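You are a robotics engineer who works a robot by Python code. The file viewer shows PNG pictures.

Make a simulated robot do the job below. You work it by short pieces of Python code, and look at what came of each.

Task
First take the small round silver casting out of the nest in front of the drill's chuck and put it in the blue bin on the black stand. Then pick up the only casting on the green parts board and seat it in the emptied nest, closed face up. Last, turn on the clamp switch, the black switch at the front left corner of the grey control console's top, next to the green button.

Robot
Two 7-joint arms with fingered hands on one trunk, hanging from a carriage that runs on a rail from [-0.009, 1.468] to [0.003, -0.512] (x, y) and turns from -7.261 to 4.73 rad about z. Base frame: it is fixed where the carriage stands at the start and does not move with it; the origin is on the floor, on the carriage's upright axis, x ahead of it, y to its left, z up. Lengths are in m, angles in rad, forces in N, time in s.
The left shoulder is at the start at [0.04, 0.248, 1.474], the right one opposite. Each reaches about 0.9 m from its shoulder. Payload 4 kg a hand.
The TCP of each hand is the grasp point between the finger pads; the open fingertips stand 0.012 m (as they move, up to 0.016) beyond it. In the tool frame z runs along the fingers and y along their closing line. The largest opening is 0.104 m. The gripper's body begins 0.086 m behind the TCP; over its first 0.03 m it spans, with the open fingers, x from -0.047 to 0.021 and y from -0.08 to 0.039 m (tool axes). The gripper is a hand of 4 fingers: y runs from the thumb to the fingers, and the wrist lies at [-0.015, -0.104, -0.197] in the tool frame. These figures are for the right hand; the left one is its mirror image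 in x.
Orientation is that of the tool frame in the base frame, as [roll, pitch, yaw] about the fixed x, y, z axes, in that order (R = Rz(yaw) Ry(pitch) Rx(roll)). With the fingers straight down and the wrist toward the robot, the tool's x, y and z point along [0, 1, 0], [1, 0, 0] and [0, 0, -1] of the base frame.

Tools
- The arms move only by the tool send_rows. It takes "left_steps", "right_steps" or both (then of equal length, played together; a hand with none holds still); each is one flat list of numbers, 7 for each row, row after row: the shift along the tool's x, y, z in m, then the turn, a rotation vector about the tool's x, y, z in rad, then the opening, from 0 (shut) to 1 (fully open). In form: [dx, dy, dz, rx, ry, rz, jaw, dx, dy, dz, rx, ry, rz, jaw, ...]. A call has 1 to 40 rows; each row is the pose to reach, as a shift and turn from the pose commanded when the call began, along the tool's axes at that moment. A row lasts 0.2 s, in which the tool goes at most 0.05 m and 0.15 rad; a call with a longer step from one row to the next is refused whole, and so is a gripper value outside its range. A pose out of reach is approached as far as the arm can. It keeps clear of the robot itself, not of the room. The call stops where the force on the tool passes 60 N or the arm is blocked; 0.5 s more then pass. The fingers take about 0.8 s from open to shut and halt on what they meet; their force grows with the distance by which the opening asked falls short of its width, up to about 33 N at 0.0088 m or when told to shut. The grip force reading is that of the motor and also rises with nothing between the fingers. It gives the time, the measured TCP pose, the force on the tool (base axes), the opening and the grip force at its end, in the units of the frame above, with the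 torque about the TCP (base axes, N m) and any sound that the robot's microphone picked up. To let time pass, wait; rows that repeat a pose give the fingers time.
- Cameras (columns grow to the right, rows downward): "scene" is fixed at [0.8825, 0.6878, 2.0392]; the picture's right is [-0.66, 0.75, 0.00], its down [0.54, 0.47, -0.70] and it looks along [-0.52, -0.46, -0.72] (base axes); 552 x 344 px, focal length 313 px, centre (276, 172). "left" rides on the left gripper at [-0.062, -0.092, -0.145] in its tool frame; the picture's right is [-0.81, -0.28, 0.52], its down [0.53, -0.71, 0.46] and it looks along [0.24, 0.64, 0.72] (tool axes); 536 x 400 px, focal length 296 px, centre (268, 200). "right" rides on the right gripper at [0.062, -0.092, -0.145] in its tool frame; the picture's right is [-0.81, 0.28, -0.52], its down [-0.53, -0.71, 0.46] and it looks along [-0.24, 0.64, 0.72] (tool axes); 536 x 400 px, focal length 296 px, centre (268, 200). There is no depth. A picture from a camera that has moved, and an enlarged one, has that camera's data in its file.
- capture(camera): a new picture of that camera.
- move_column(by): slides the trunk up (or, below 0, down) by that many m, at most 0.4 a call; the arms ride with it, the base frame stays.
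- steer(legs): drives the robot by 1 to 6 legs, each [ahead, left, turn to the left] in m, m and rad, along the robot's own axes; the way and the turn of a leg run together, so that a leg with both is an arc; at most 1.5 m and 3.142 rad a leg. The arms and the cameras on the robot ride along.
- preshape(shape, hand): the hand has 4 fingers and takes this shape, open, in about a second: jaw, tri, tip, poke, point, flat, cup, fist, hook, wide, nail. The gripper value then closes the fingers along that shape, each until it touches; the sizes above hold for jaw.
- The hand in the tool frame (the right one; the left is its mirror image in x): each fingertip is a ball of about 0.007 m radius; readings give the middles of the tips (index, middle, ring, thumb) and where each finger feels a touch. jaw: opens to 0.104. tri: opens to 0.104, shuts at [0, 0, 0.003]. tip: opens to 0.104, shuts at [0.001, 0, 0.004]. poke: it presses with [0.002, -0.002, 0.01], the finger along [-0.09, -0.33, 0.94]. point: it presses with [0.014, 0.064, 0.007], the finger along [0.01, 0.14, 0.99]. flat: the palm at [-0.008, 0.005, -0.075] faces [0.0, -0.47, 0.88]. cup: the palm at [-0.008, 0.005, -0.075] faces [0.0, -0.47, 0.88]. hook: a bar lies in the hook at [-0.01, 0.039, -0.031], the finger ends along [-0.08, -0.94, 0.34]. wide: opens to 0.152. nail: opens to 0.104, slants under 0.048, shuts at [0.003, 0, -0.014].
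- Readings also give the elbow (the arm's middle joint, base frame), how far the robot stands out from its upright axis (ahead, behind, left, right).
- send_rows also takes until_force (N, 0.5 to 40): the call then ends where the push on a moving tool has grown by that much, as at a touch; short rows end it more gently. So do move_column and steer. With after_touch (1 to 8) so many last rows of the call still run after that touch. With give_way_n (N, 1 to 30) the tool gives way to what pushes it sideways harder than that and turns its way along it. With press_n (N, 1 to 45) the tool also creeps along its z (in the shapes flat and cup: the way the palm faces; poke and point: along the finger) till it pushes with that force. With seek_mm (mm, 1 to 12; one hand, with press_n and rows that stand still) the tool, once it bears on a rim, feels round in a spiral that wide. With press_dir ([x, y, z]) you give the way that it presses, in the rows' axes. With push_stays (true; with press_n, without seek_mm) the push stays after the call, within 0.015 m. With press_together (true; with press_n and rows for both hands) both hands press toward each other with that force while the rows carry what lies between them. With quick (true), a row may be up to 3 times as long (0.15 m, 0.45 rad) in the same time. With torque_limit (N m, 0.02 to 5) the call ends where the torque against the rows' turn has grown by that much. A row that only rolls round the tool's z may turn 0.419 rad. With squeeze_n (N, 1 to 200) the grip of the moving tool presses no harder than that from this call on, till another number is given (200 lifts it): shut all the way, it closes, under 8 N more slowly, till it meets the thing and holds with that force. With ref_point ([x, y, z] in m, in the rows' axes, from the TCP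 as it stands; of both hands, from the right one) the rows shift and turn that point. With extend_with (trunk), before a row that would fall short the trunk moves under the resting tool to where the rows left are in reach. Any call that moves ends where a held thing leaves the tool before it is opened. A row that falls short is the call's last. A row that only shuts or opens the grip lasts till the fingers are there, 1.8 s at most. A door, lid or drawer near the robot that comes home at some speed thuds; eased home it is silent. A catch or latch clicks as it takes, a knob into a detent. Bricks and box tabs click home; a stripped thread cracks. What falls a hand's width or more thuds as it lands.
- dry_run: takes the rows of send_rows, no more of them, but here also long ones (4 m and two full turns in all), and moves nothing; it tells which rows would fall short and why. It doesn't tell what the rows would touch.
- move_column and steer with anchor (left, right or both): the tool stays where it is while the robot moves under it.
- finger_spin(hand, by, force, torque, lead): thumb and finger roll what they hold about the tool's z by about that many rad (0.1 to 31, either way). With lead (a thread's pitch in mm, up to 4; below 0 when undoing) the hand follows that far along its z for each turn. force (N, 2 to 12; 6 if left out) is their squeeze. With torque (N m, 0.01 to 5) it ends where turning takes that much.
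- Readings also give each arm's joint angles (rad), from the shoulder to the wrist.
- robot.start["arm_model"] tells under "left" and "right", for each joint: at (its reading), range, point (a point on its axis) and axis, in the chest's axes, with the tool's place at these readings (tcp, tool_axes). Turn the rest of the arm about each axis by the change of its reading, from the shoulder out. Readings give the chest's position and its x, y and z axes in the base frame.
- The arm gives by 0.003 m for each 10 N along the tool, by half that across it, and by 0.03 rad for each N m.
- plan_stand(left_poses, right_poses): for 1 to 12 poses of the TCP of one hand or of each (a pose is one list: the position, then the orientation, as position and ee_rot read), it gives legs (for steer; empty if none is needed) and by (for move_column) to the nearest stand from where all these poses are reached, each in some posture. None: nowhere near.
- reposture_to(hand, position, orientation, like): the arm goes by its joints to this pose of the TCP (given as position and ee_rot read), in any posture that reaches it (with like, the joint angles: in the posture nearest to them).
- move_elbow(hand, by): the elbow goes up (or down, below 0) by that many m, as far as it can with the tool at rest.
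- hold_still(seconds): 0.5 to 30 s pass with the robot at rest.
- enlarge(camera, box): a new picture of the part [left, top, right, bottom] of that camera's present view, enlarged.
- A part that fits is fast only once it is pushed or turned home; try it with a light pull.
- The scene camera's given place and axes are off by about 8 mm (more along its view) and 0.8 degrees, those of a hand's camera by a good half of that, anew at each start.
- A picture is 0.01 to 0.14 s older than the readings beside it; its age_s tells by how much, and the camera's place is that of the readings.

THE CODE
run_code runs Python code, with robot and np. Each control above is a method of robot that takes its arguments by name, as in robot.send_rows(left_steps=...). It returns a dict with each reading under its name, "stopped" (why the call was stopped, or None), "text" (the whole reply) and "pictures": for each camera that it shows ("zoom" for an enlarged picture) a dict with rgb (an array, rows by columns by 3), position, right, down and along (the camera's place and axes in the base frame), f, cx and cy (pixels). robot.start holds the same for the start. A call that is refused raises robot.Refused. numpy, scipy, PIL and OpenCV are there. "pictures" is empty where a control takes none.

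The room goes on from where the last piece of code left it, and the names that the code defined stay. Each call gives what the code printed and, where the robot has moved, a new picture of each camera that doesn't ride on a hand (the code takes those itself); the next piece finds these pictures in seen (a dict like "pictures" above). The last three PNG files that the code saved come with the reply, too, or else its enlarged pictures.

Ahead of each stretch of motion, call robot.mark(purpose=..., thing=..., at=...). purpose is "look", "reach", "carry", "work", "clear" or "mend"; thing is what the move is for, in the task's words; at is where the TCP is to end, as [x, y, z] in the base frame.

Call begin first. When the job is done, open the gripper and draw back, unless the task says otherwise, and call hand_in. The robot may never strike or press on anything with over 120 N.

Request:
begin()

```text
The code runs in /workdir/runs/start0.
clock: 0.0
left_position: [0.5149, -0.028, 1.1891]
left_ee_rot: [3.141, 0.0, 1.571]
left_wrist_force: [0.5, -0.7, -0.9]
left_moment: [0.0, 0.03, 0.01]
left_finger_gap: 0.1037
left_grasp_force: 0.1
left_shape: jaw
left_fingertips: [[-0.0052, 0.0575, 0.0024], [0.0116, 0.0594, 0.0049], [0.0277, 0.0601, 0.0007], [-0.0004, -0.0589, 0.0017]]
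left_joint angles: [0.649, 0.105, -0.874, 1.826, 0.072, -1.749, 0.89]
left_elbow: [0.2525, 0.2617, 1.228]
right_position: [0.4034, -0.4916, 1.2629]
right_ee_rot: [3.142, 0.001, 1.569]
right_wrist_force: [0.4, -0.6, -0.4]
right_moment: [0.02, 0.01, -0.02]
right_finger_gap: 0.1035
right_grasp_force: 0.2
right_shape: jaw
right_fingertips: [[0.0062, 0.0582, 0.0026], [-0.0112, 0.059, 0.0036], [-0.0289, 0.0586, -0.0001], [0.0004, -0.0592, 0.0027]]
right_joint angles: [-0.072, 2.559, -0.689, 2.185, 0.956, 0.119, 1.323]
right_elbow: [0.0821, -0.4417, 1.7335]
trunk travel left (down, up): [-0.596, 0.167]
robot x, y, heading: [0.0008, -0.0004, 0.001]
stands out: [0.592, 0.094, 0.33, 0.555]
chest position: [-0.0002, 0.0007, 1.4741]
chest axes: [[1.0, 0.0, 0.0], [0.0, 1.0, 0.0], [0.0, 0.0, 1.0]]
at 0 s; pictures: scene
```

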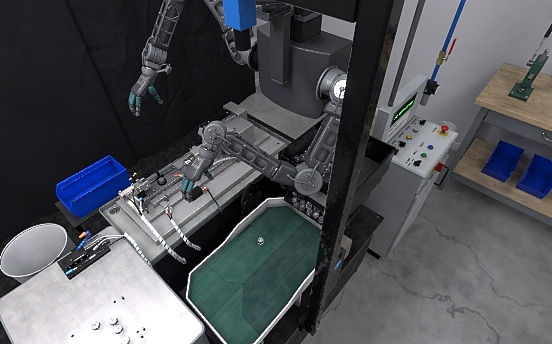

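```python
from PIL import Image
import json
print(robot.start.keys())
for k,v in robot.start.items():
    if k not in ('pictures','text'): print(k, v)
def save(p,name,scale=1):
    im=Image.fromarray(np.asarray(p['rgb']).astype('uint8'))
    if scale!=1: im=im.resize((int(im.width*scale),int(im.height*scale)),Image.LANCZOS)
    im.save(name)
S0=robot.capture(camera='scene')['pictures']['scene']
L0=robot.capture(camera='left')['pictures']['left']
R0=robot.capture(camera='right')['pictures']['right']
save(S0,'s0.png',2.5);save(L0,'l0.png',2);save(R0,'r0.png',2)
for p in (S0,L0,R0): print({k:v for k,v in p.items() if k!='rgb'})
```

```text
dict_keys(['stopped', 'text', 'clock', 'left_position', 'left_ee_rot', 'left_wrist_force', 'left_moment', 'left_finger_gap', 'left_grasp_force', 'left_shape', 'left_fingertips', 'left_joint angles', 'left_elbow', 'right_position', 'right_ee_rot', 'right_wrist_force', 'right_moment', 'right_finger_gap', 'right_grasp_force', 'right_shape', 'right_fingertips', 'right_joint angles', 'right_elbow', 'trunk travel left (down, up)', 'robot x, y, heading', 'stands out', 'chest position', 'chest axes', 'pictures', 'arm_model'])
stopped None
clock 0.0
left_position [0.5149, -0.028, 1.1891]
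left_ee_rot [3.141, 0.0, 1.571]
left_wrist_force [0.5, -0.7, -0.9]
left_moment [0.0, 0.03, 0.01]
left_finger_gap 0.1037
left_grasp_force 0.1
left_shape jaw
left_fingertips [[-0.0052, 0.0575, 0.0024], [0.0116, 0.0594, 0.0049], [0.0277, 0.0601, 0.0007], [-0.0004, -0.0589, 0.0017]]
left_joint angles [0.649, 0.105, -0.874, 1.826, 0.072, -1.749, 0.89]
left_elbow [0.2525, 0.2617, 1.228]
right_position [0.4034, -0.4916, 1.2629]
right_ee_rot [3.142, 0.001, 1.569]
right_wrist_force [0.4, -0.6, -0.4]
right_moment [0.02, 0.01, -0.02]
right_finger_gap 0.1035
right_grasp_force 0.2
right_shape jaw
right_fingertips [[0.0062, 0.0582, 0.0026], [-0.0112, 0.059, 0.0036], [-0.0289, 0.0586, -0.0001], [0.0004, -0.0592, 0.0027]]
right_joint angles [-0.072, 2.559, -0.689, 2.185, 0.956, 0.119, 1.323]
right_elbow [0.0821, -0.4417, 1.7335]
trunk travel left (down, up) [-0.596, 0.167]
robot x, y, heading [0.0008, -0.0004, 0.001]
stands out [0.592, 0.094, 0.33, 0.555]
chest position [-0.0002, 0.0007, 1.4741]
chest axes [[1.0, 0.0, 0.0], [0.0, 1.0, 0.0], [0.0, 0.0, 1.0]]
arm_model {'left': {'at': [0.64996, 0.10455, -0.87511, 1.82631, 0.07121, -1.74847, 0.89047], 'range': [[-1.15192, 2.96706], [-0.40143, 2.56563], [-2.56563, 2.56563], [0.03491, 2.51327], [-2.86234, 2.86234], [-2.00713, 2.00713], [-3.00197, 3.00197]], 'point': [[0.04, 0.1765, 0.0], [0.04, 0.2483, 0.0], [0.0986, 0.2584, -0.0771], [0.2525, 0.2587, -0.2469], [0.3184, 0.1698, -0.2102], [0.4113, -0.0131, -0.0874], [0.4444, -0.0131, -0.1314]], 'axis': [[0.0, -1.0, 0.0], [0.7961, 0.0, 0.6051], [-0.6018, -0.1044, 0.7918], [-0.5707, -0.6373, -0.5178], [-0.3884, 0.7651, -0.5136], [-0.6208, -0.6292, -0.4677], [-0.6017, -0.0002, 0.7988]], 'slides': [False, False, False, False, False, False, False], 'tcp': [0.5157, -0.0281, -0.2847], 'tool_axes': [[-0.0002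, 1.0, 0.0001], [1.0, 0.0002, -0.0002], [-0.0002, 0.0001, -1.0]]}, 'right': {'at': [-0.07103, 2.5583, -0.68871, 2.18585, 0.95609, 0.11886, 1.32331], 'range': [[-1.15192, 2.96706], [-0.40143, 2.56563], [-2.56563, 2.56563], [0.03491, 2.51327], [-2.86234, 2.86234], [-2.00713, 2.00713], [-3.00197, 3.00197]], 'point': [[0.04, -0.1765, 0.0], [0.04, -0.2483, 0.0], [0.0458, -0.3019, 0.0811], [0.0822, -0.4433, 0.2577], [0.1615, -0.4795, 0.1803], [0.2988, -0.5071, -0.0134], [0.3319, -0.5072, -0.0573]], 'axis': [[0.0, -1.0, 0.0], [-0.9975, 0.0, 0.071], [0.0593, -0.5508, 0.8325], [0.6642, 0.6444, 0.379], [0.5744, -0.1154, -0.8104], [0.7739, -0.2459, 0.5836], [0.602, -0.0005, -0.7985]], 'slides': [False, False, False, False, False, False, False], 'tcp': [0.4033, -0.4922, -0.2106], 'tool_axes': [[0.0011, 1.0, 0.0001], [1.0, -0.0011, 0.0002], [0.0002, 0.0001, -1.0]]}}
{'position': array([0.8825, 0.6878, 2.0392]), 'right': array([-0.6581,  0.7529,  0.    ]), 'down': array([ 0.5402,  0.4721, -0.6967]), 'along': array([-0.5245, -0.4585, -0.7174]), 'f': 313.4, 'cx': 276.0, 'cy': 172.0, 'age_s': 0.047}
{'position': array([ 0.4251, -0.0922,  1.3342]), 'right': array([-0.2743, -0.8096, -0.5189]), 'down': array([-0.7128,  0.5334, -0.4555]), 'along': array([ 0.6456,  0.2449, -0.7234]), 'f': 295.5, 'cx': 268.0, 'cy': 200.0, 'age_s': 0.034}
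{'position': array([ 0.3125, -0.4293,  1.4072]), 'right': array([ 0.2758, -0.8103,  0.517 ]), 'down': array([-0.7141, -0.5328, -0.4542]), 'along': array([ 0.6435, -0.2439, -0.7256]), 'f': 295.5, 'cx': 268.0, 'cy': 200.0, 'age_s': 0.021}
at 0 s; pictures: s0.png, l0.png, r0.png
```

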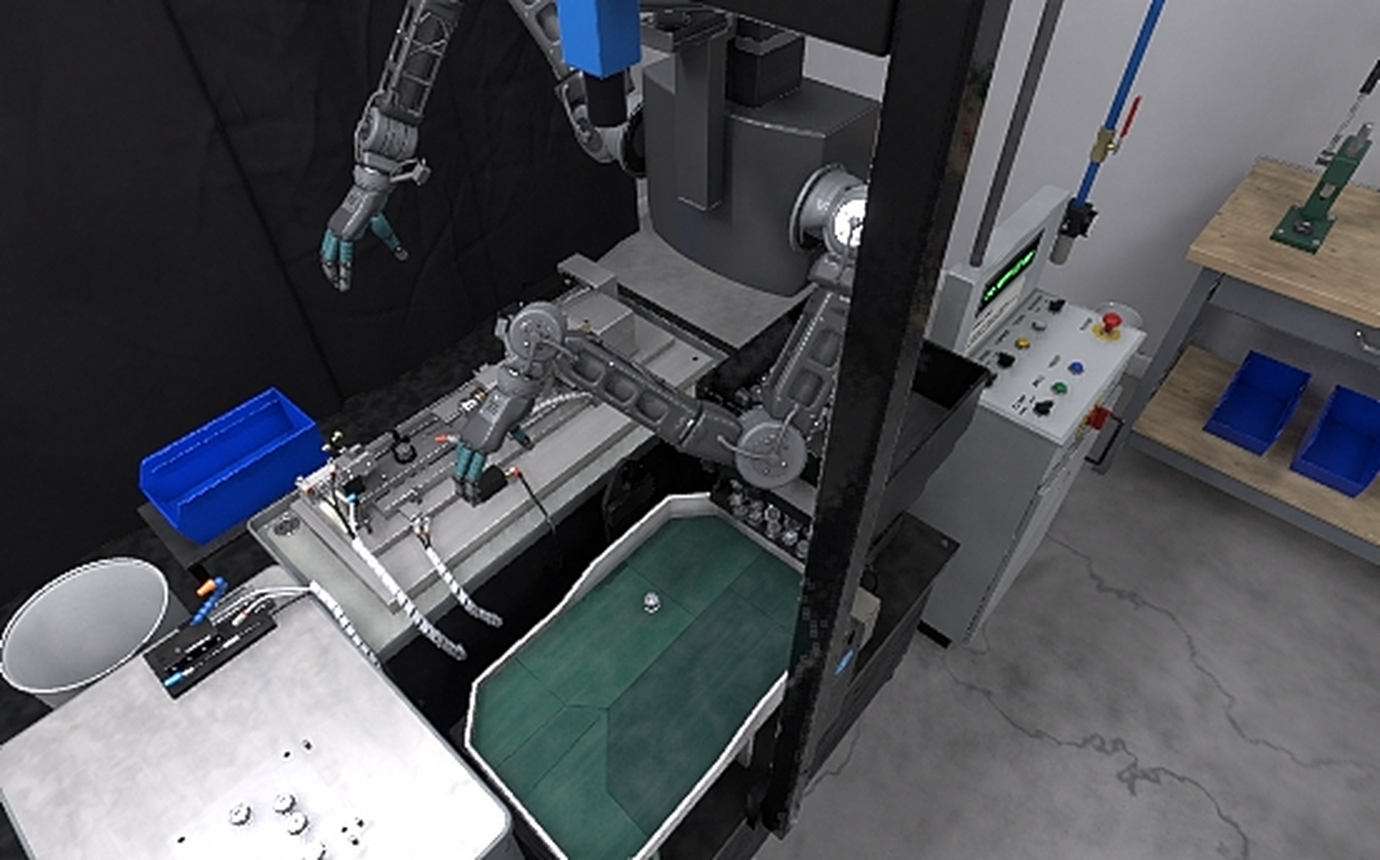

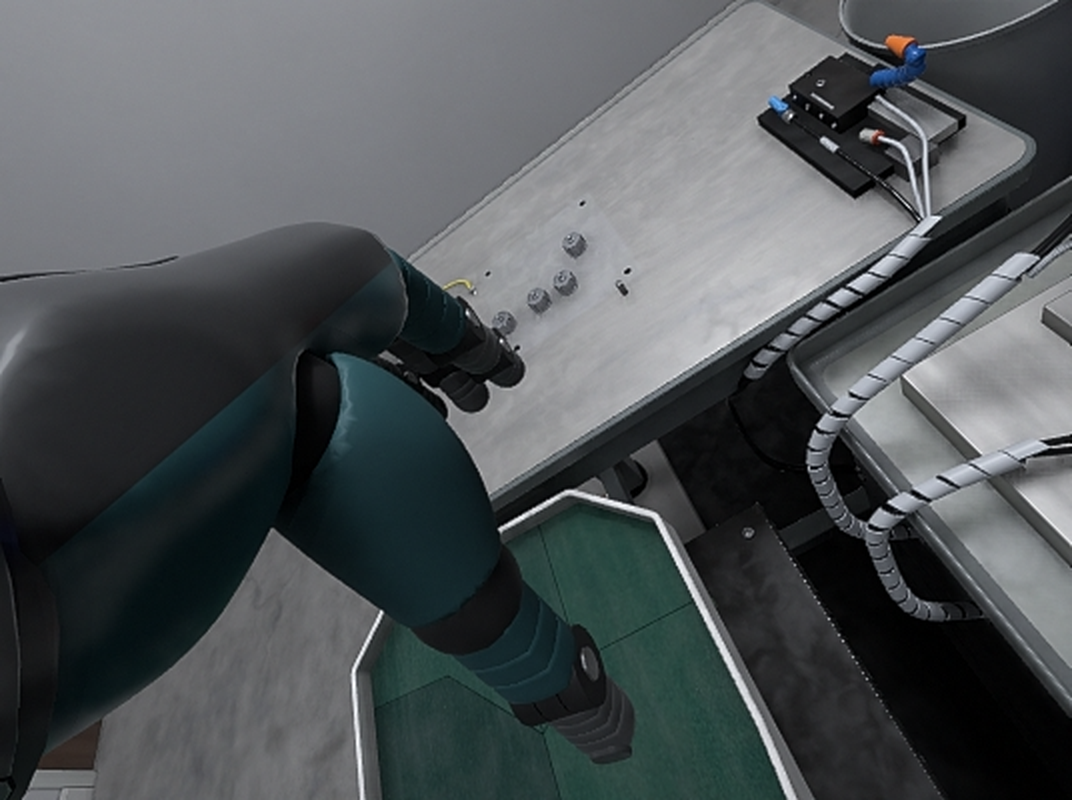

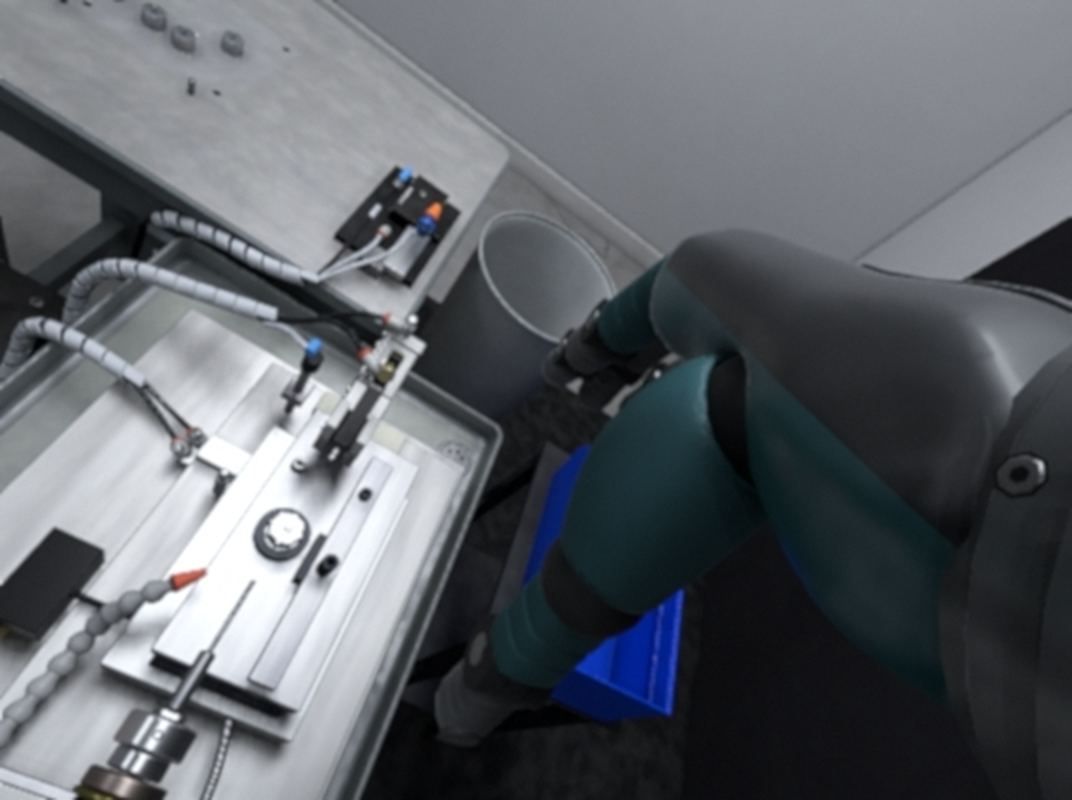

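```python
def zoom(cam,box,name=None,scale=1):
    p=robot.enlarge(camera=cam,box=box)['pictures']['zoom']
    if name: save(p,name,scale)
    print(name,p['rgb'].shape,{k:v for k,v in p.items() if k in('f','cx','cy')})
    return p
Z1=zoom('scene',[120,145,212,225],'z1.png',2)
Z2=zoom('right',[95,220,185,310],'z2.png',2)
Z3=zoom('scene',[240,222,282,258],'z3.png',2)
```

```text
z1.png (344, 552, 3) {'f': 1347.4, 'cx': 749.0, 'cy': 116.1}
z2.png (400, 536, 3) {'f': 1313.4, 'cx': 836.9, 'cy': -88.9}
z3.png (344, 552, 3) {'f': 2994.3, 'cx': 419.3, 'cy': -477.8}
at 0 s; pictures: z1.png, z2.png, z3.png
```

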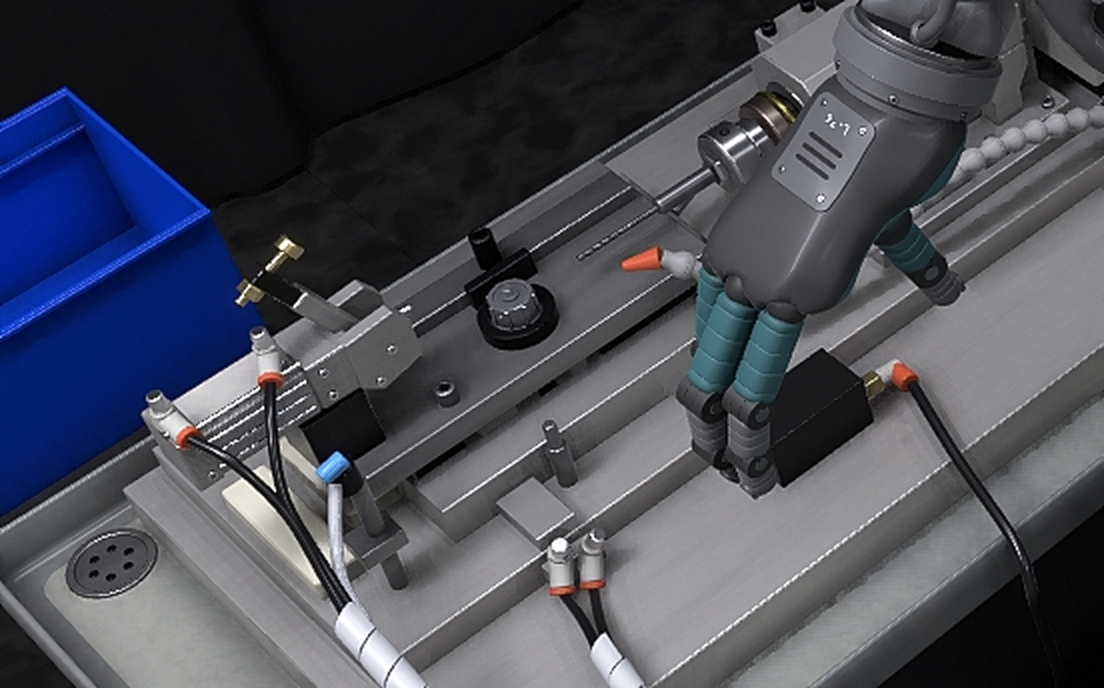

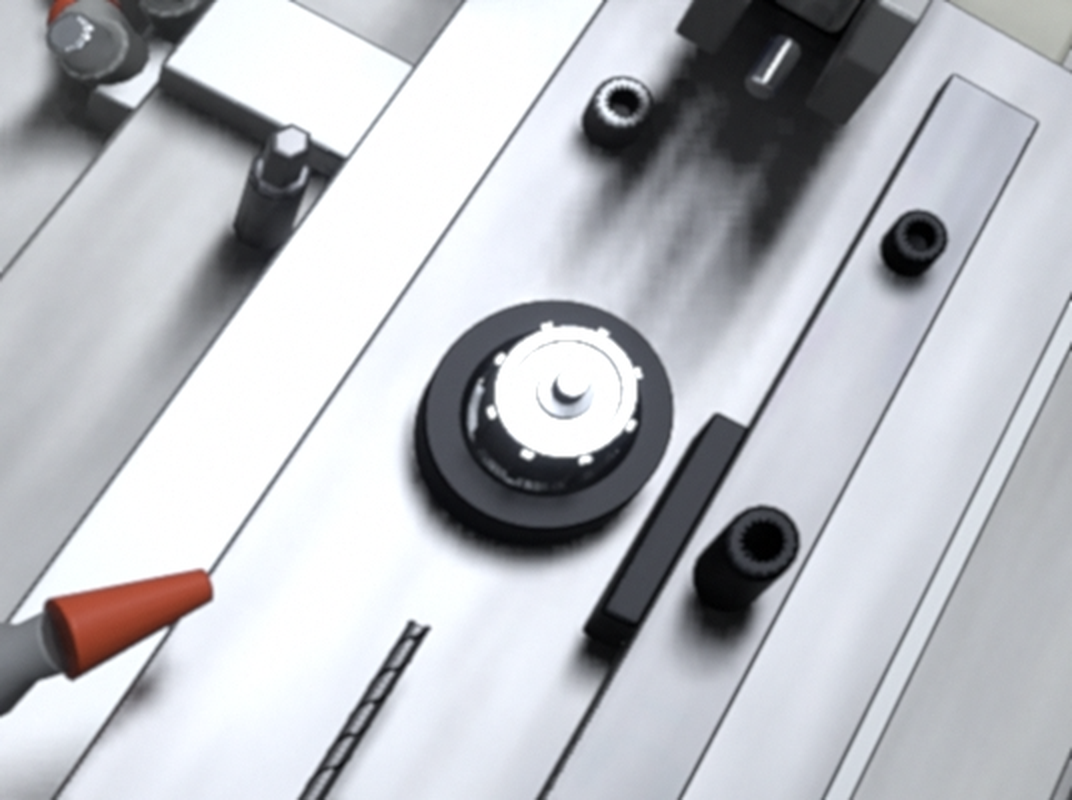

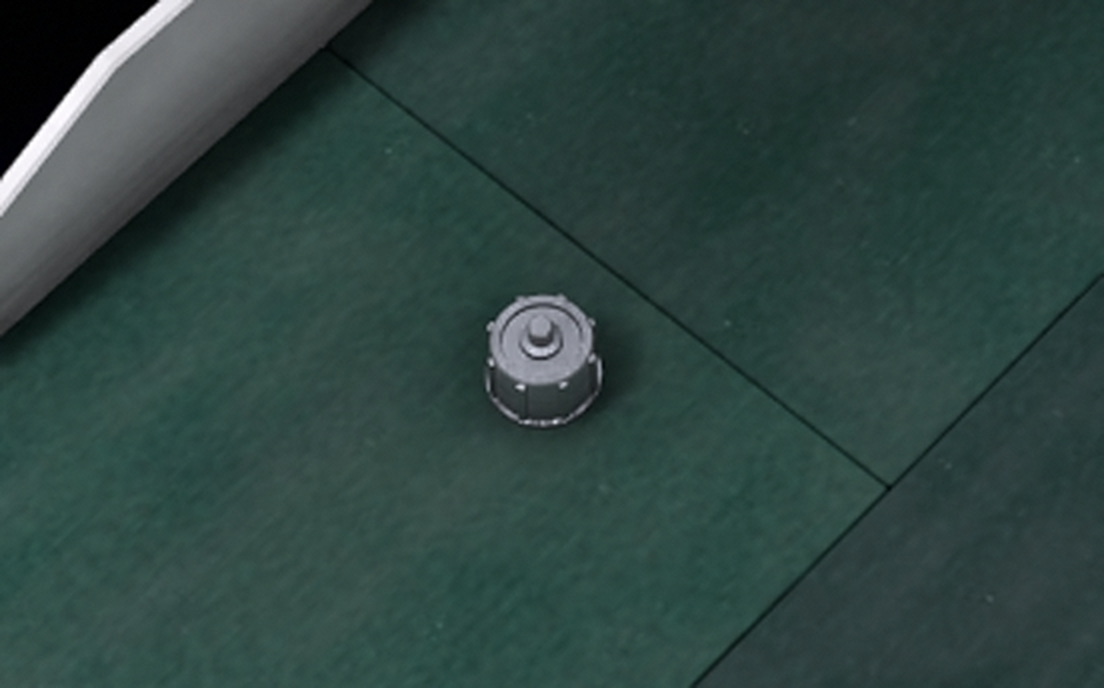

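```python
Z4=zoom('scene',[148,168,176,192],'z4.png',2)
Z5=zoom('scene',[385,105,470,190],'z5.png',2)
Z6=zoom('scene',[45,145,145,235],'z6.png',2)
```

```text
z4.png (344, 552, 3) {'f': 4491.5, 'cx': 1910.0, 'cy': 57.3}
z5.png (344, 552, 3) {'f': 1268.2, 'cx': -337.1, 'cy': 271.2}
z6.png (344, 552, 3) {'f': 1197.7, 'cx': 967.8, 'cy': 103.2}
at 0 s; pictures: z4.png, z5.png, z6.png
```

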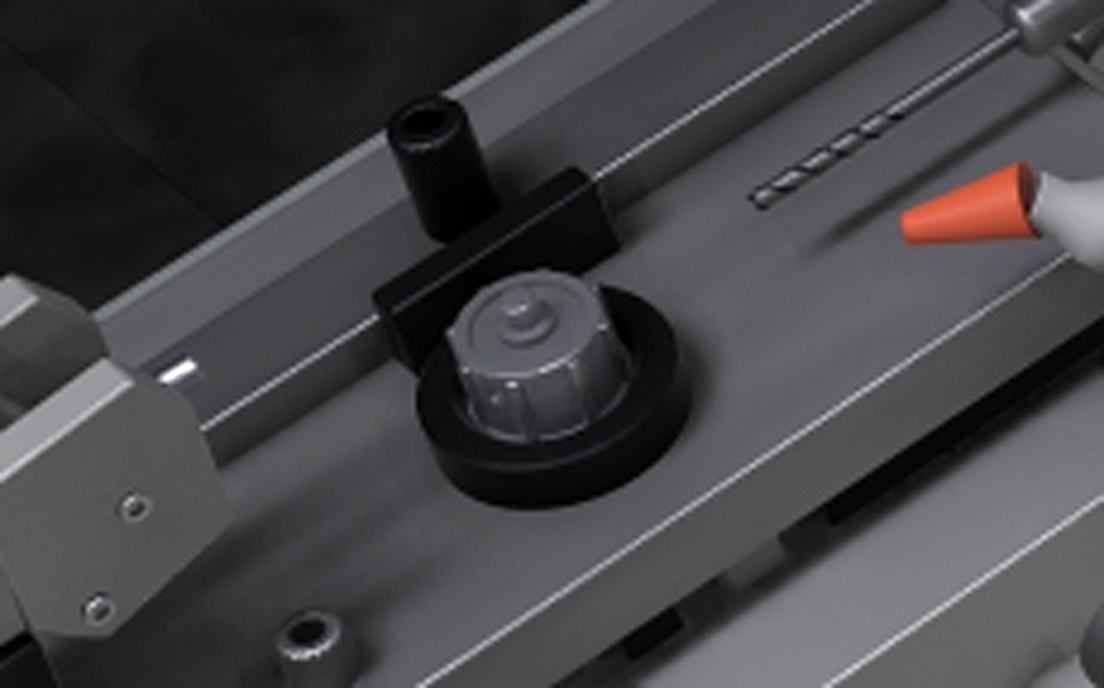

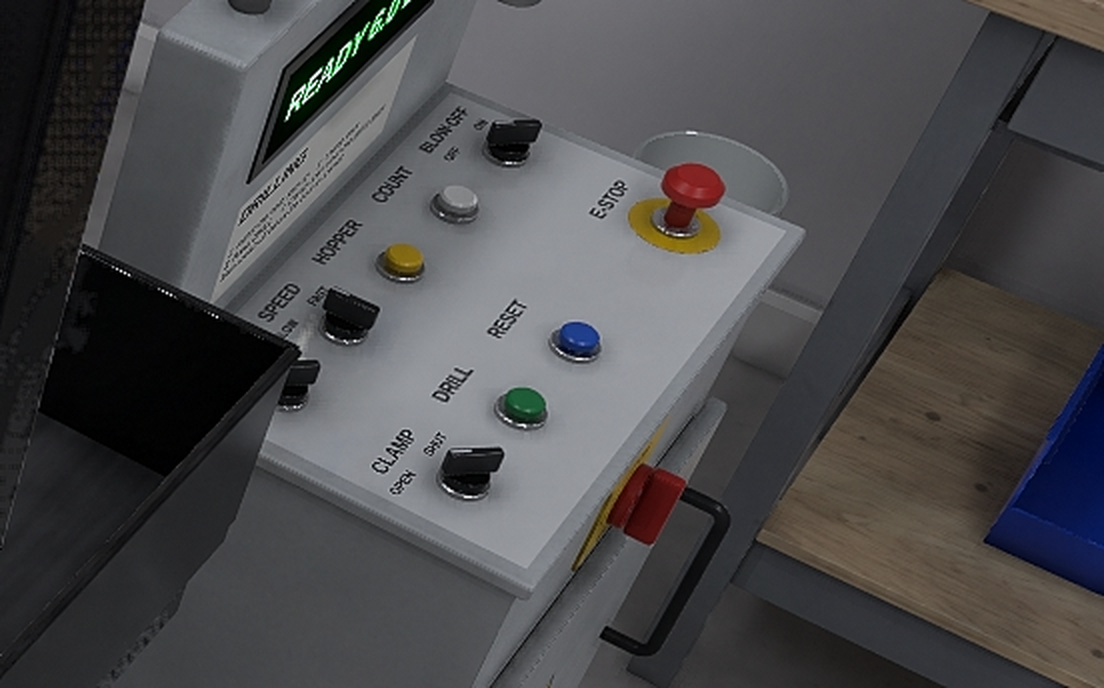

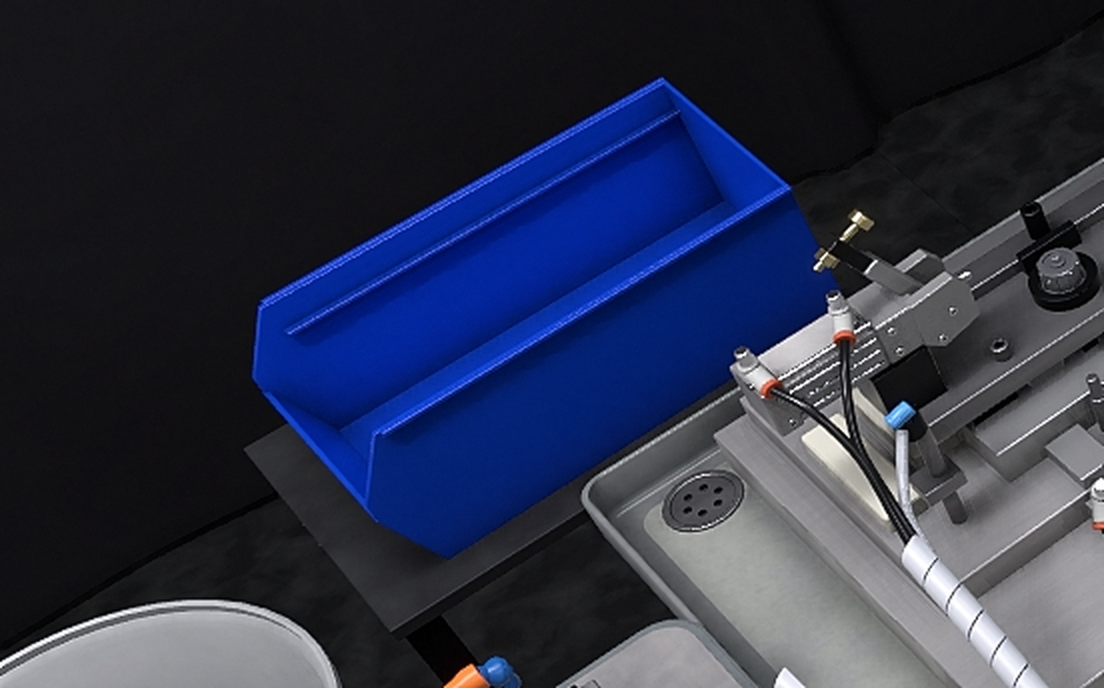

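```python
from scipy.spatial.transform import Rotation as Rot
np.set_printoptions(precision=4,suppress=True,linewidth=150)
def ray(p,u,v,s=1):
    u=u/s; v=v/s
    d=np.array(p['along'])+np.array(p['right'])*(u-p['cx'])/p['f']+np.array(p['down'])*(v-p['cy'])/p['f']
    return np.array(p['position'],float),d/np.linalg.norm(d)
def tri(*rays):
    A=np.zeros((3,3));b=np.zeros(3)
    for o,d in rays:
        M=np.eye(3)-np.outer(d,d);A+=M;b+=M@o
    x=np.linalg.solve(A,b)
    return x,[round(float(np.linalg.norm(np.cross(x-o,d))),4) for o,d in rays]
def onz(r,z):
    o,d=r; return o+d*(z-o[2])/d[2]
def proj(p,X,s=1):
    d=np.array(X)-np.array(p['position']); z=d@p['along']
    return np.array([p['cx']+p['f']*(d@p['right'])/z,p['cy']+p['f']*(d@p['down'])/z])*s
print('knob top',tri(ray(Z4,514,298,2),ray(Z2,571,383,2)))
print('black post',tri(ray(Z4,424,122,2),ray(Z2,764,540,2)))
print('silver bolt',tri(ray(Z4,305,634,2),ray(Z2,623,101,2)))
print('drill tip',tri(ray(Z4,755,200,2),ray(Z2,418,626,2)))
print('nozzle tip',tri(ray(Z4,905,228,2),ray(Z2,210,585,2)))
print('hex post',tri(ray(Z1,549,425,2),ray(Z2,291,141,2)))
Z7=zoom('scene',[70,295,150,344],'z7.png',2)
Z8=zoom('left',[230,90,330,185],'z8.png',2)
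Z9=zoom('right',[20,0,150,70],'z9.png',2)
```

```text
knob top (array([ 0.4767, -0.4303,  0.9229]), [0.0122, 0.0122])
black post (array([ 0.4652, -0.4718,  0.9297]), [0.0129, 0.0129])
silver bolt (array([ 0.5367, -0.4103,  0.9039]), [0.0118, 0.0118])
drill tip (array([ 0.4322, -0.4307,  0.9104]), [0.0131, 0.0131])
nozzle tip (array([ 0.4221, -0.3995,  0.916 ]), [0.0133, 0.0133])
hex post (array([ 0.5075, -0.3637,  0.8805]), [0.0123, 0.0123])
z7.png (344, 552, 3) {'f': 2162.2, 'cx': 1421.4, 'cy': -842.8}
z8.png (400, 536, 3) {'f': 1244.2, 'cx': 217.5, 'cy': 463.2}
z9.png (400, 536, 3) {'f': 1218.4, 'cx': 1022.5, 'cy': 824.6}
at 0 s; pictures: z7.png, z8.png, z9.png
```

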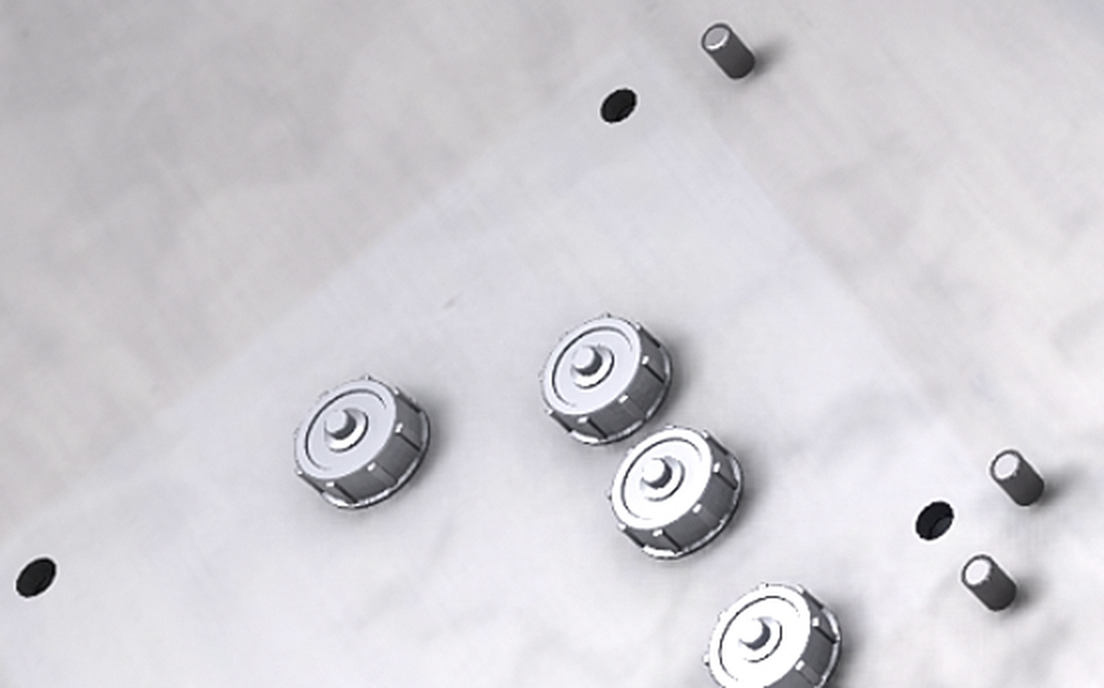

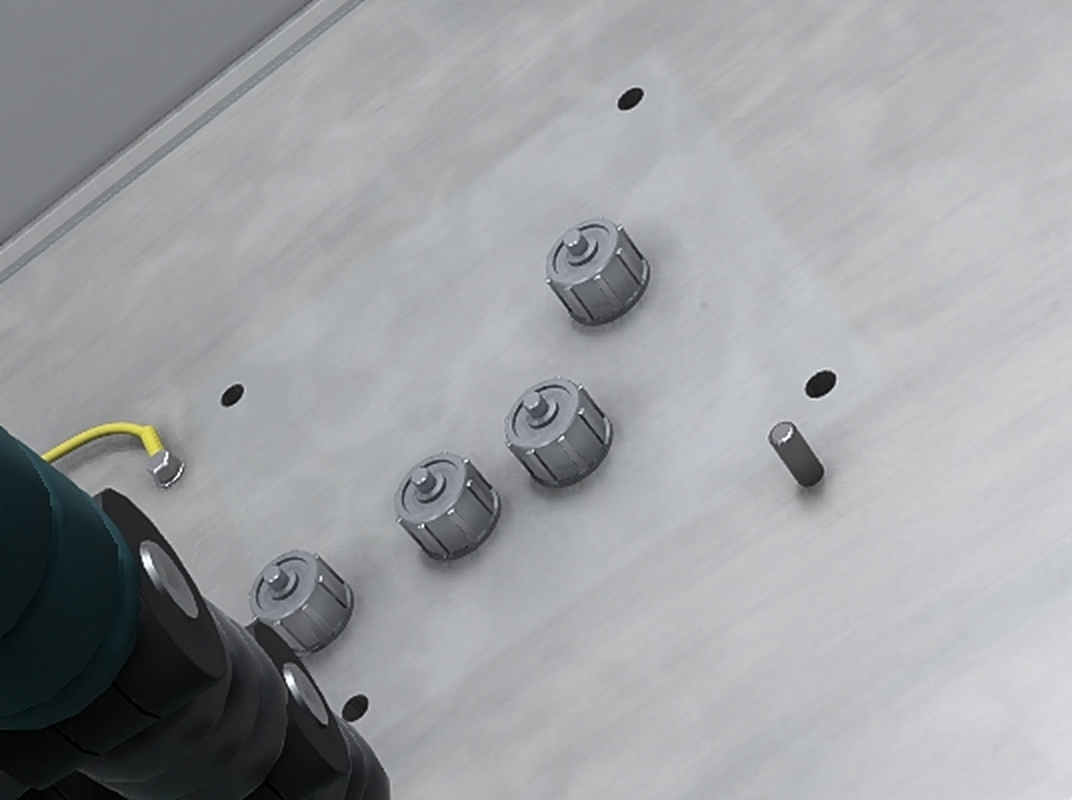

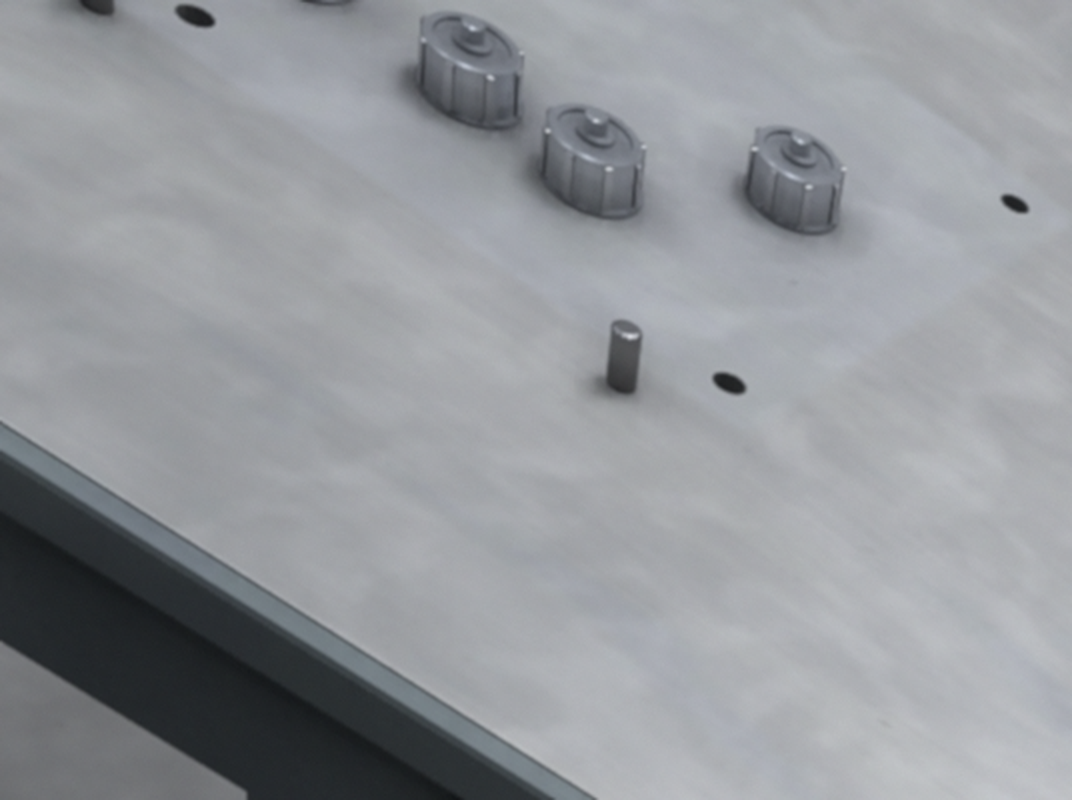

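```python
Z10=zoom('scene',[120,75,175,125],'z10.png',2)
Z11=zoom('scene',[180,190,330,344],'z11.png',2.5)
Z12=zoom('left',[160,230,420,400],'z12.png',2)
```

```text
z10.png (344, 552, 3) {'f': 2155.9, 'cx': 1160.1, 'cy': 667.4}
z11.png (344, 552, 3) {'f': 700.0, 'cx': 322.9, 'cy': -40.2}
z12.png (400, 536, 3) {'f': 609.2, 'cx': 222.6, 'cy': -12.3}
at 0 s; pictures: z10.png, z11.png, z12.png
```

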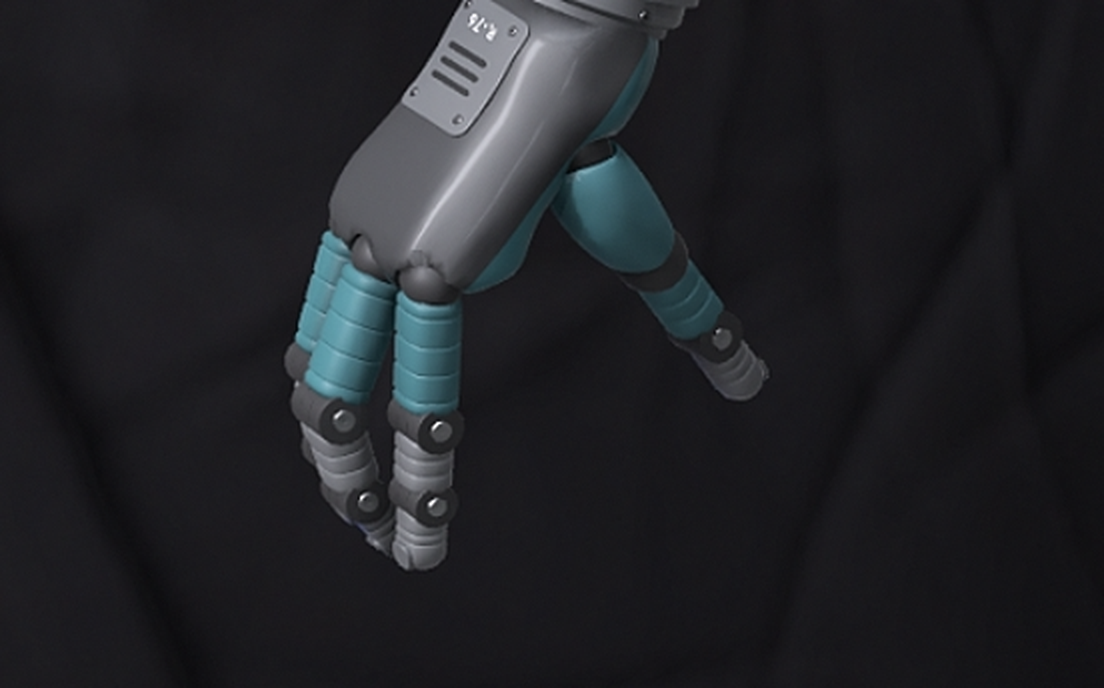

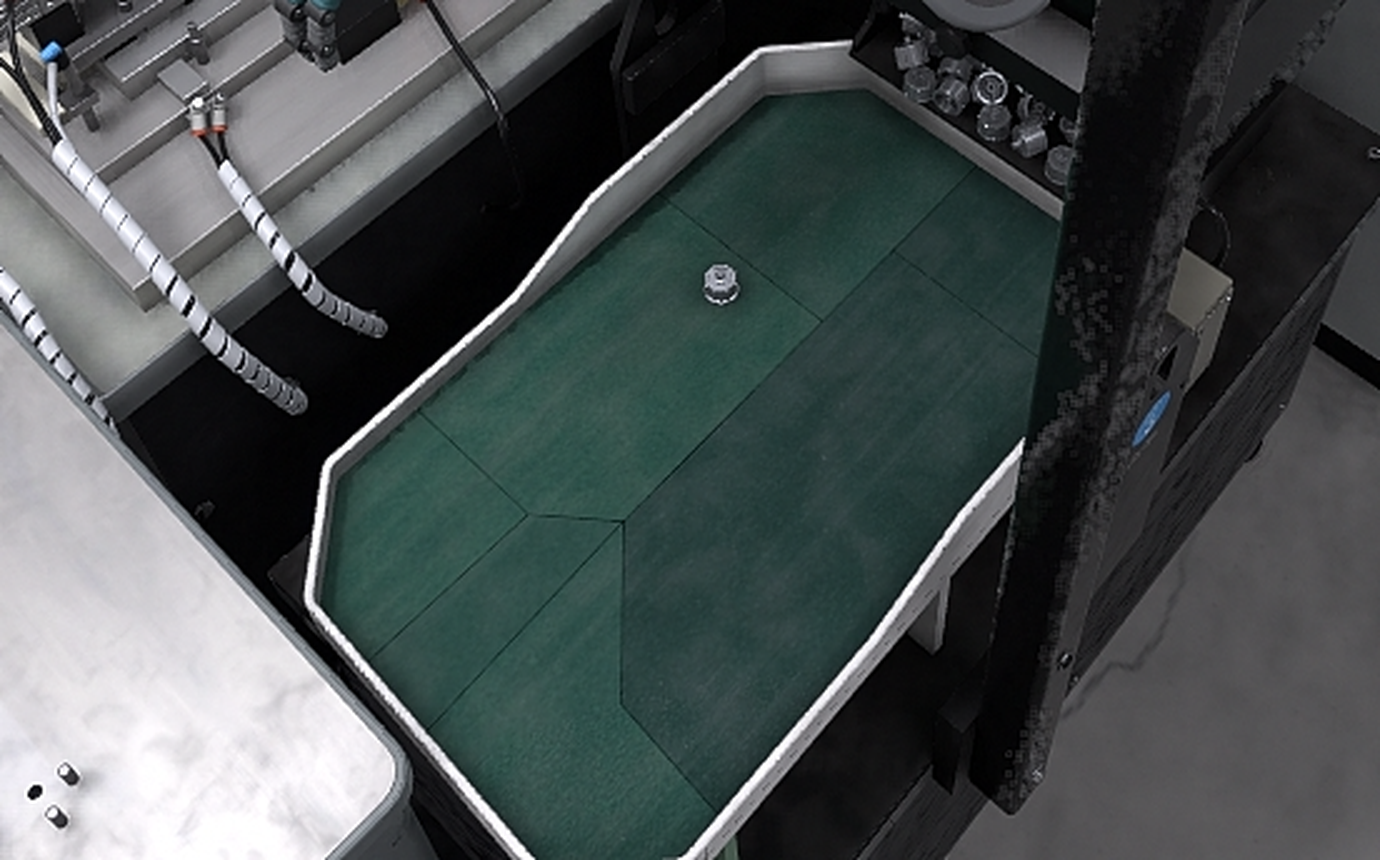

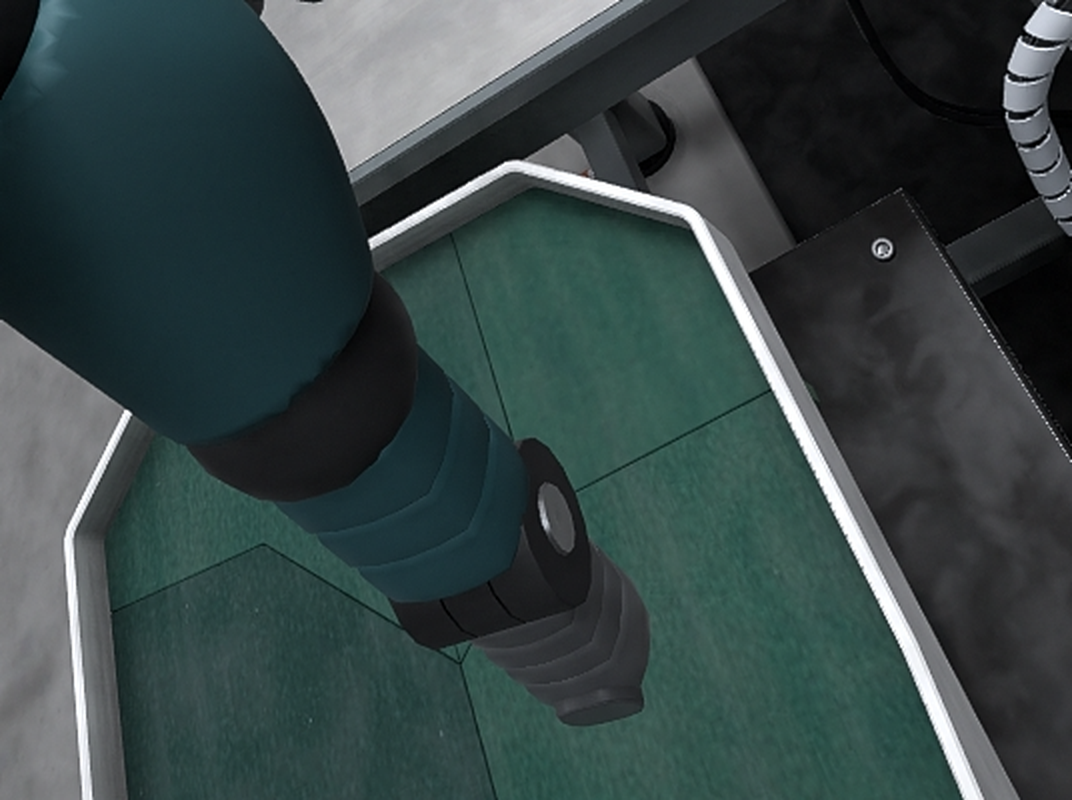

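```python
from scipy.optimize import least_squares
def toolR(r,h): return Rot.from_euler('xyz',r[h+'_ee_rot']).as_matrix()
OBS={}; KNOWN={}
def ob(name,p,cam,u,v,s=2,sig=0.4):
    # sig in native px
    OBS.setdefault(name,[]).append((p,cam,u/s,v/s,sig))
F0={'scene':313.4,'left':295.5,'right':295.5}
CORR={c:np.zeros(6) for c in F0}
def campose(p,cam,corr=None):
    c=(corr or CORR)[cam]
    Rc=np.array([p['right'],p['down'],p['along']]).T
    U,_,Vt=np.linalg.svd(Rc);Rc=U@Vt
    return np.array(p['position'])+Rc@c[:3], Rc@Rot.from_rotvec(c[3:]).as_matrix()
def cproj(p,cam,X,s=1,corr=None):
    o,Rc=campose(p,cam,corr); d=Rc.T@(np.array(X)-o)
    return np.array([p['cx']+p['f']*d[0]/d[2],p['cy']+p['f']*d[1]/d[2]])*s
def cray(p,cam,u,v,s=2):
    o,Rc=campose(p,cam); d=Rc@np.array([(u/s-p['cx'])/p['f'],(v/s-p['cy'])/p['f'],1]); return o,d/np.linalg.norm(d)
PTS={}
def bundle(verbose=True):
    names=[n for n in OBS if len(OBS[n])>=2 or n in KNOWN]
    X0=[]
    for n in names:
        if n in KNOWN: X0.append(KNOWN[n][0])
        else: X0.append(tri(*[cray(p,c,u,v,1) for p,c,u,v,s in OBS[n]])[0])
    cams=list(F0)
    x0=np.concatenate([CORR[c] for c in cams]+X0)
    def res(x,detail=False):
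        corr={c:x[6*i:6*i+6] for i,c in enumerate(cams)}
        r=[];det=[]
        for c in cams:
            k=1 if c=='scene' else 0.55
            r+=list(corr[c][:3]/(k*np.array([.006,.006,.010])))+list(corr[c][3:]/(k*0.010))
        for i,n in enumerate(names):
            X=x[18+3*i:21+3*i]
            if n in KNOWN: r+=list((X-KNOWN[n][0])/KNOWN[n][1])
            for p,c,u,v,s in OBS[n]:
                e=(cproj(p,c,X,1,corr)-[u,v])*F0[c]/p['f']
                r+=list(e/s); det.append((n,c,e))
        return det if detail else np.array(r)
    sol=least_squares(res,x0,loss='soft_l1',f_scale=2,x_scale=0.01)
    for i,c in enumerate(cams): CORR[c]=sol.x[6*i:6*i+6]
    cov=np.linalg.inv(sol.jac.T@sol.jac); sd=np.sqrt(np.diag(cov))
    det=res(sol.x,True)
    for i,n in enumerate(names):
        PTS[n]=sol.x[18+3*i:21+3*i]
        if verbose is True or (verbose and n in verbose): print(n,PTS[n],'sd',sd[18+3*i:21+3*i],[(c[0],round(float(np.linalg.norm(e)),2)) for m,c,e in det if m==n])
    for i,c in enumerate(cams): print(c,CORR[c],sd[6*i:6*i+6])
for n,a,b in [('knob',(514,298),(571,383)),('post',(424,122),(764,540)),('bolt',(305,634),(623,101)),('drill',(755,200),(418,626)),('nozzle',(905,228),(210,585))]:
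    ob(n,Z4,'scene',*a,sig=.2);ob(n,Z2,'right',*b,sig=.3 if n not in('drill','nozzle') else .7)
ob('hex',Z1,'scene',549,425);ob('hex',Z2,'right',291,141)
for n,a,b,c in [('c1',(339,421),(575,238),(800,142)),('c2',(585,357),(535,400),(596,117)),('c3',(654,470),(423,476),(472,27)),('c4',(752,631),(274,574),None),('h1',(618,105),(820,383),(729,383)),('h2',(36,577),(630,98),(1014,203)),('h3',(934,520),(355,707),(195,15)),('p1',(717,39),(782,432),(626,328))]:
    ob(n,Z7,'scene',*a,sig=.2);ob(n,Z8,'left',*b,sig=.25)
    if c: ob(n,Z9,'right',*c,sig=.25)
ob('g1',Z11,'scene',623,521,2.5);ob('g1',Z12,'left',460,663)
ob('g2',Z11,'scene',622,704,2.5);ob('g2',Z12,'left',264,544)
ob('gb',Z11,'scene',204,508,2.5,.7);ob('gb',Z12,'left',882,248,sig=.7)
st=robot.start
def tipw(r,h,i): return np.array(r[h+'_position'])+toolR(r,h)@np.array(r[h+'_fingertips'][i])
for i in range(4):
    print('R',i,cproj(Z10,'scene',tipw(st,'right',i),2),'L',cproj(Z1,'scene',tipw(st,'left',i),2), cproj(L0,'left',tipw(st,'left',i),2),cproj(R0,'right',tipw(st,'right',i),2))
bundle()
for i in range(4):
    print('R',i,cproj(Z10,'scene',tipw(st,'right',i),2),'L',cproj(Z1,'scene',tipw(st,'left',i),2), cproj(L0,'left',tipw(st,'left',i),2),cproj(R0,'right',tipw(st,'right',i),2))
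```

```text
R 0 [335.6775 553.8663] L [671.7276 441.9598] [504.1224 382.659 ] [565.266 373.232]
R 1 [303.8159 535.6013] L [694.5132 469.5375] [471.206  406.3566] [601.3458 398.3322]
R 2 [270.176  502.8115] L [715.4772 484.404 ] [431.081  422.5709] [643.7235 419.6621]
R 3 [655.8527 384.0944] L [899.0238 289.9663] [602.9898 728.7934] [464.6057 720.3894]
knob [ 0.4877 -0.4372  0.9213] sd [0.0041 0.0035 0.0074] [('s', 0.11), ('r', 0.08)]
post [ 0.4768 -0.48    0.9267] sd [0.0042 0.0038 0.0077] [('s', 0.05), ('r', 0.04)]
bolt [ 0.5485 -0.4169  0.9018] sd [0.0044 0.0034 0.0072] [('s', 0.03), ('r', 0.02)]
drill [ 0.4429 -0.4375  0.9104] sd [0.004  0.0036 0.0078] [('s', 0.02), ('r', 0.06)]
nozzle [ 0.4325 -0.4058  0.9174] sd [0.004  0.0034 0.0076] [('s', 0.08), ('r', 0.27)]
hex [ 0.5185 -0.3696  0.8808] sd [0.0043 0.0033 0.0076] [('s', 0.12), ('r', 0.04)]
c1 [ 1.0305 -0.0514  0.8734] sd [0.0066 0.0039 0.0065] [('s', 0.02), ('l', 0.13), ('r', 0.12)]
c2 [ 0.9805 -0.0189  0.8742] sd [0.0063 0.0039 0.0064] [('s', 0.05), ('l', 0.12), ('r', 0.08)]
c3 [0.9823 0.0199 0.8735] sd [0.0063 0.004  0.0064] [('s', 0.06), ('l', 0.04), ('r', 0.09)]
c4 [0.9851 0.0729 0.8736] sd [0.0063 0.0041 0.0064] [('s', 0.02), ('l', 0.02)]
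h1 [ 0.9434 -0.0876  0.8515] sd [0.0061 0.0037 0.0066] [('s', 0.03), ('l', 0.09), ('r', 0.07)]
h2 [ 1.1027 -0.0862  0.8509] sd [0.0072 0.004  0.0069] [('s', 0.06), ('l', 0.11), ('r', 0.05)]
h3 [0.9424 0.0716 0.8511] sd [0.0061 0.0041 0.0066] [('s', 0.04), ('l', 0.05), ('r', 0.07)]
p1 [ 0.9155 -0.0724  0.8707] sd [0.0059 0.0037 0.0064] [('s', 0.12), ('l', 0.11), ('r', 0.05)]
g1 [0.555  0.1989 0.7975] sd [0.0045 0.0046 0.007 ] [('s', 0.06), ('l', 0.03)]
g2 [0.6452 0.292  0.7959] sd [0.0049 0.0051 0.0069] [('s', 0.07), ('l', 0.03)]
gb [ 0.6807 -0.0436  0.6709] sd [0.0056 0.0042 0.0098] [('s', 20.28), ('l', 0.79)]
scene [-0.0044 -0.0001 -0.001   0.0014 -0.0127 -0.0092] [0.0056 0.0053 0.0091 0.0051 0.004  0.0048]
left [-0.0002  0.0013  0.003  -0.0013 -0.0004 -0.0036] [0.0028 0.0028 0.0043 0.0044 0.0044 0.0042]
right [ 0.0005  0.0001 -0.0035 -0.0003  0.0017  0.0043] [0.003  0.0029 0.0043 0.0042 0.0043 0.004 ]
R 0 [425.1134 547.4775] L [718.4885 437.5517] [504.6228 377.99  ] [562.1996 373.1278]
R 1 [393.7272 529.1173] L [740.8953 465.2401] [471.1711 402.0111] [597.8567 397.677 ]
R 2 [360.7646 496.3299] L [761.6631 480.2594] [430.4564 418.314 ] [639.6571 418.4912]
R 3 [742.5452 380.8766] L [945.0025 288.3812] [604.3819 729.6836] [464.4395 712.3947]
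at 0 s; pictures: none, as the robot has not moved
```

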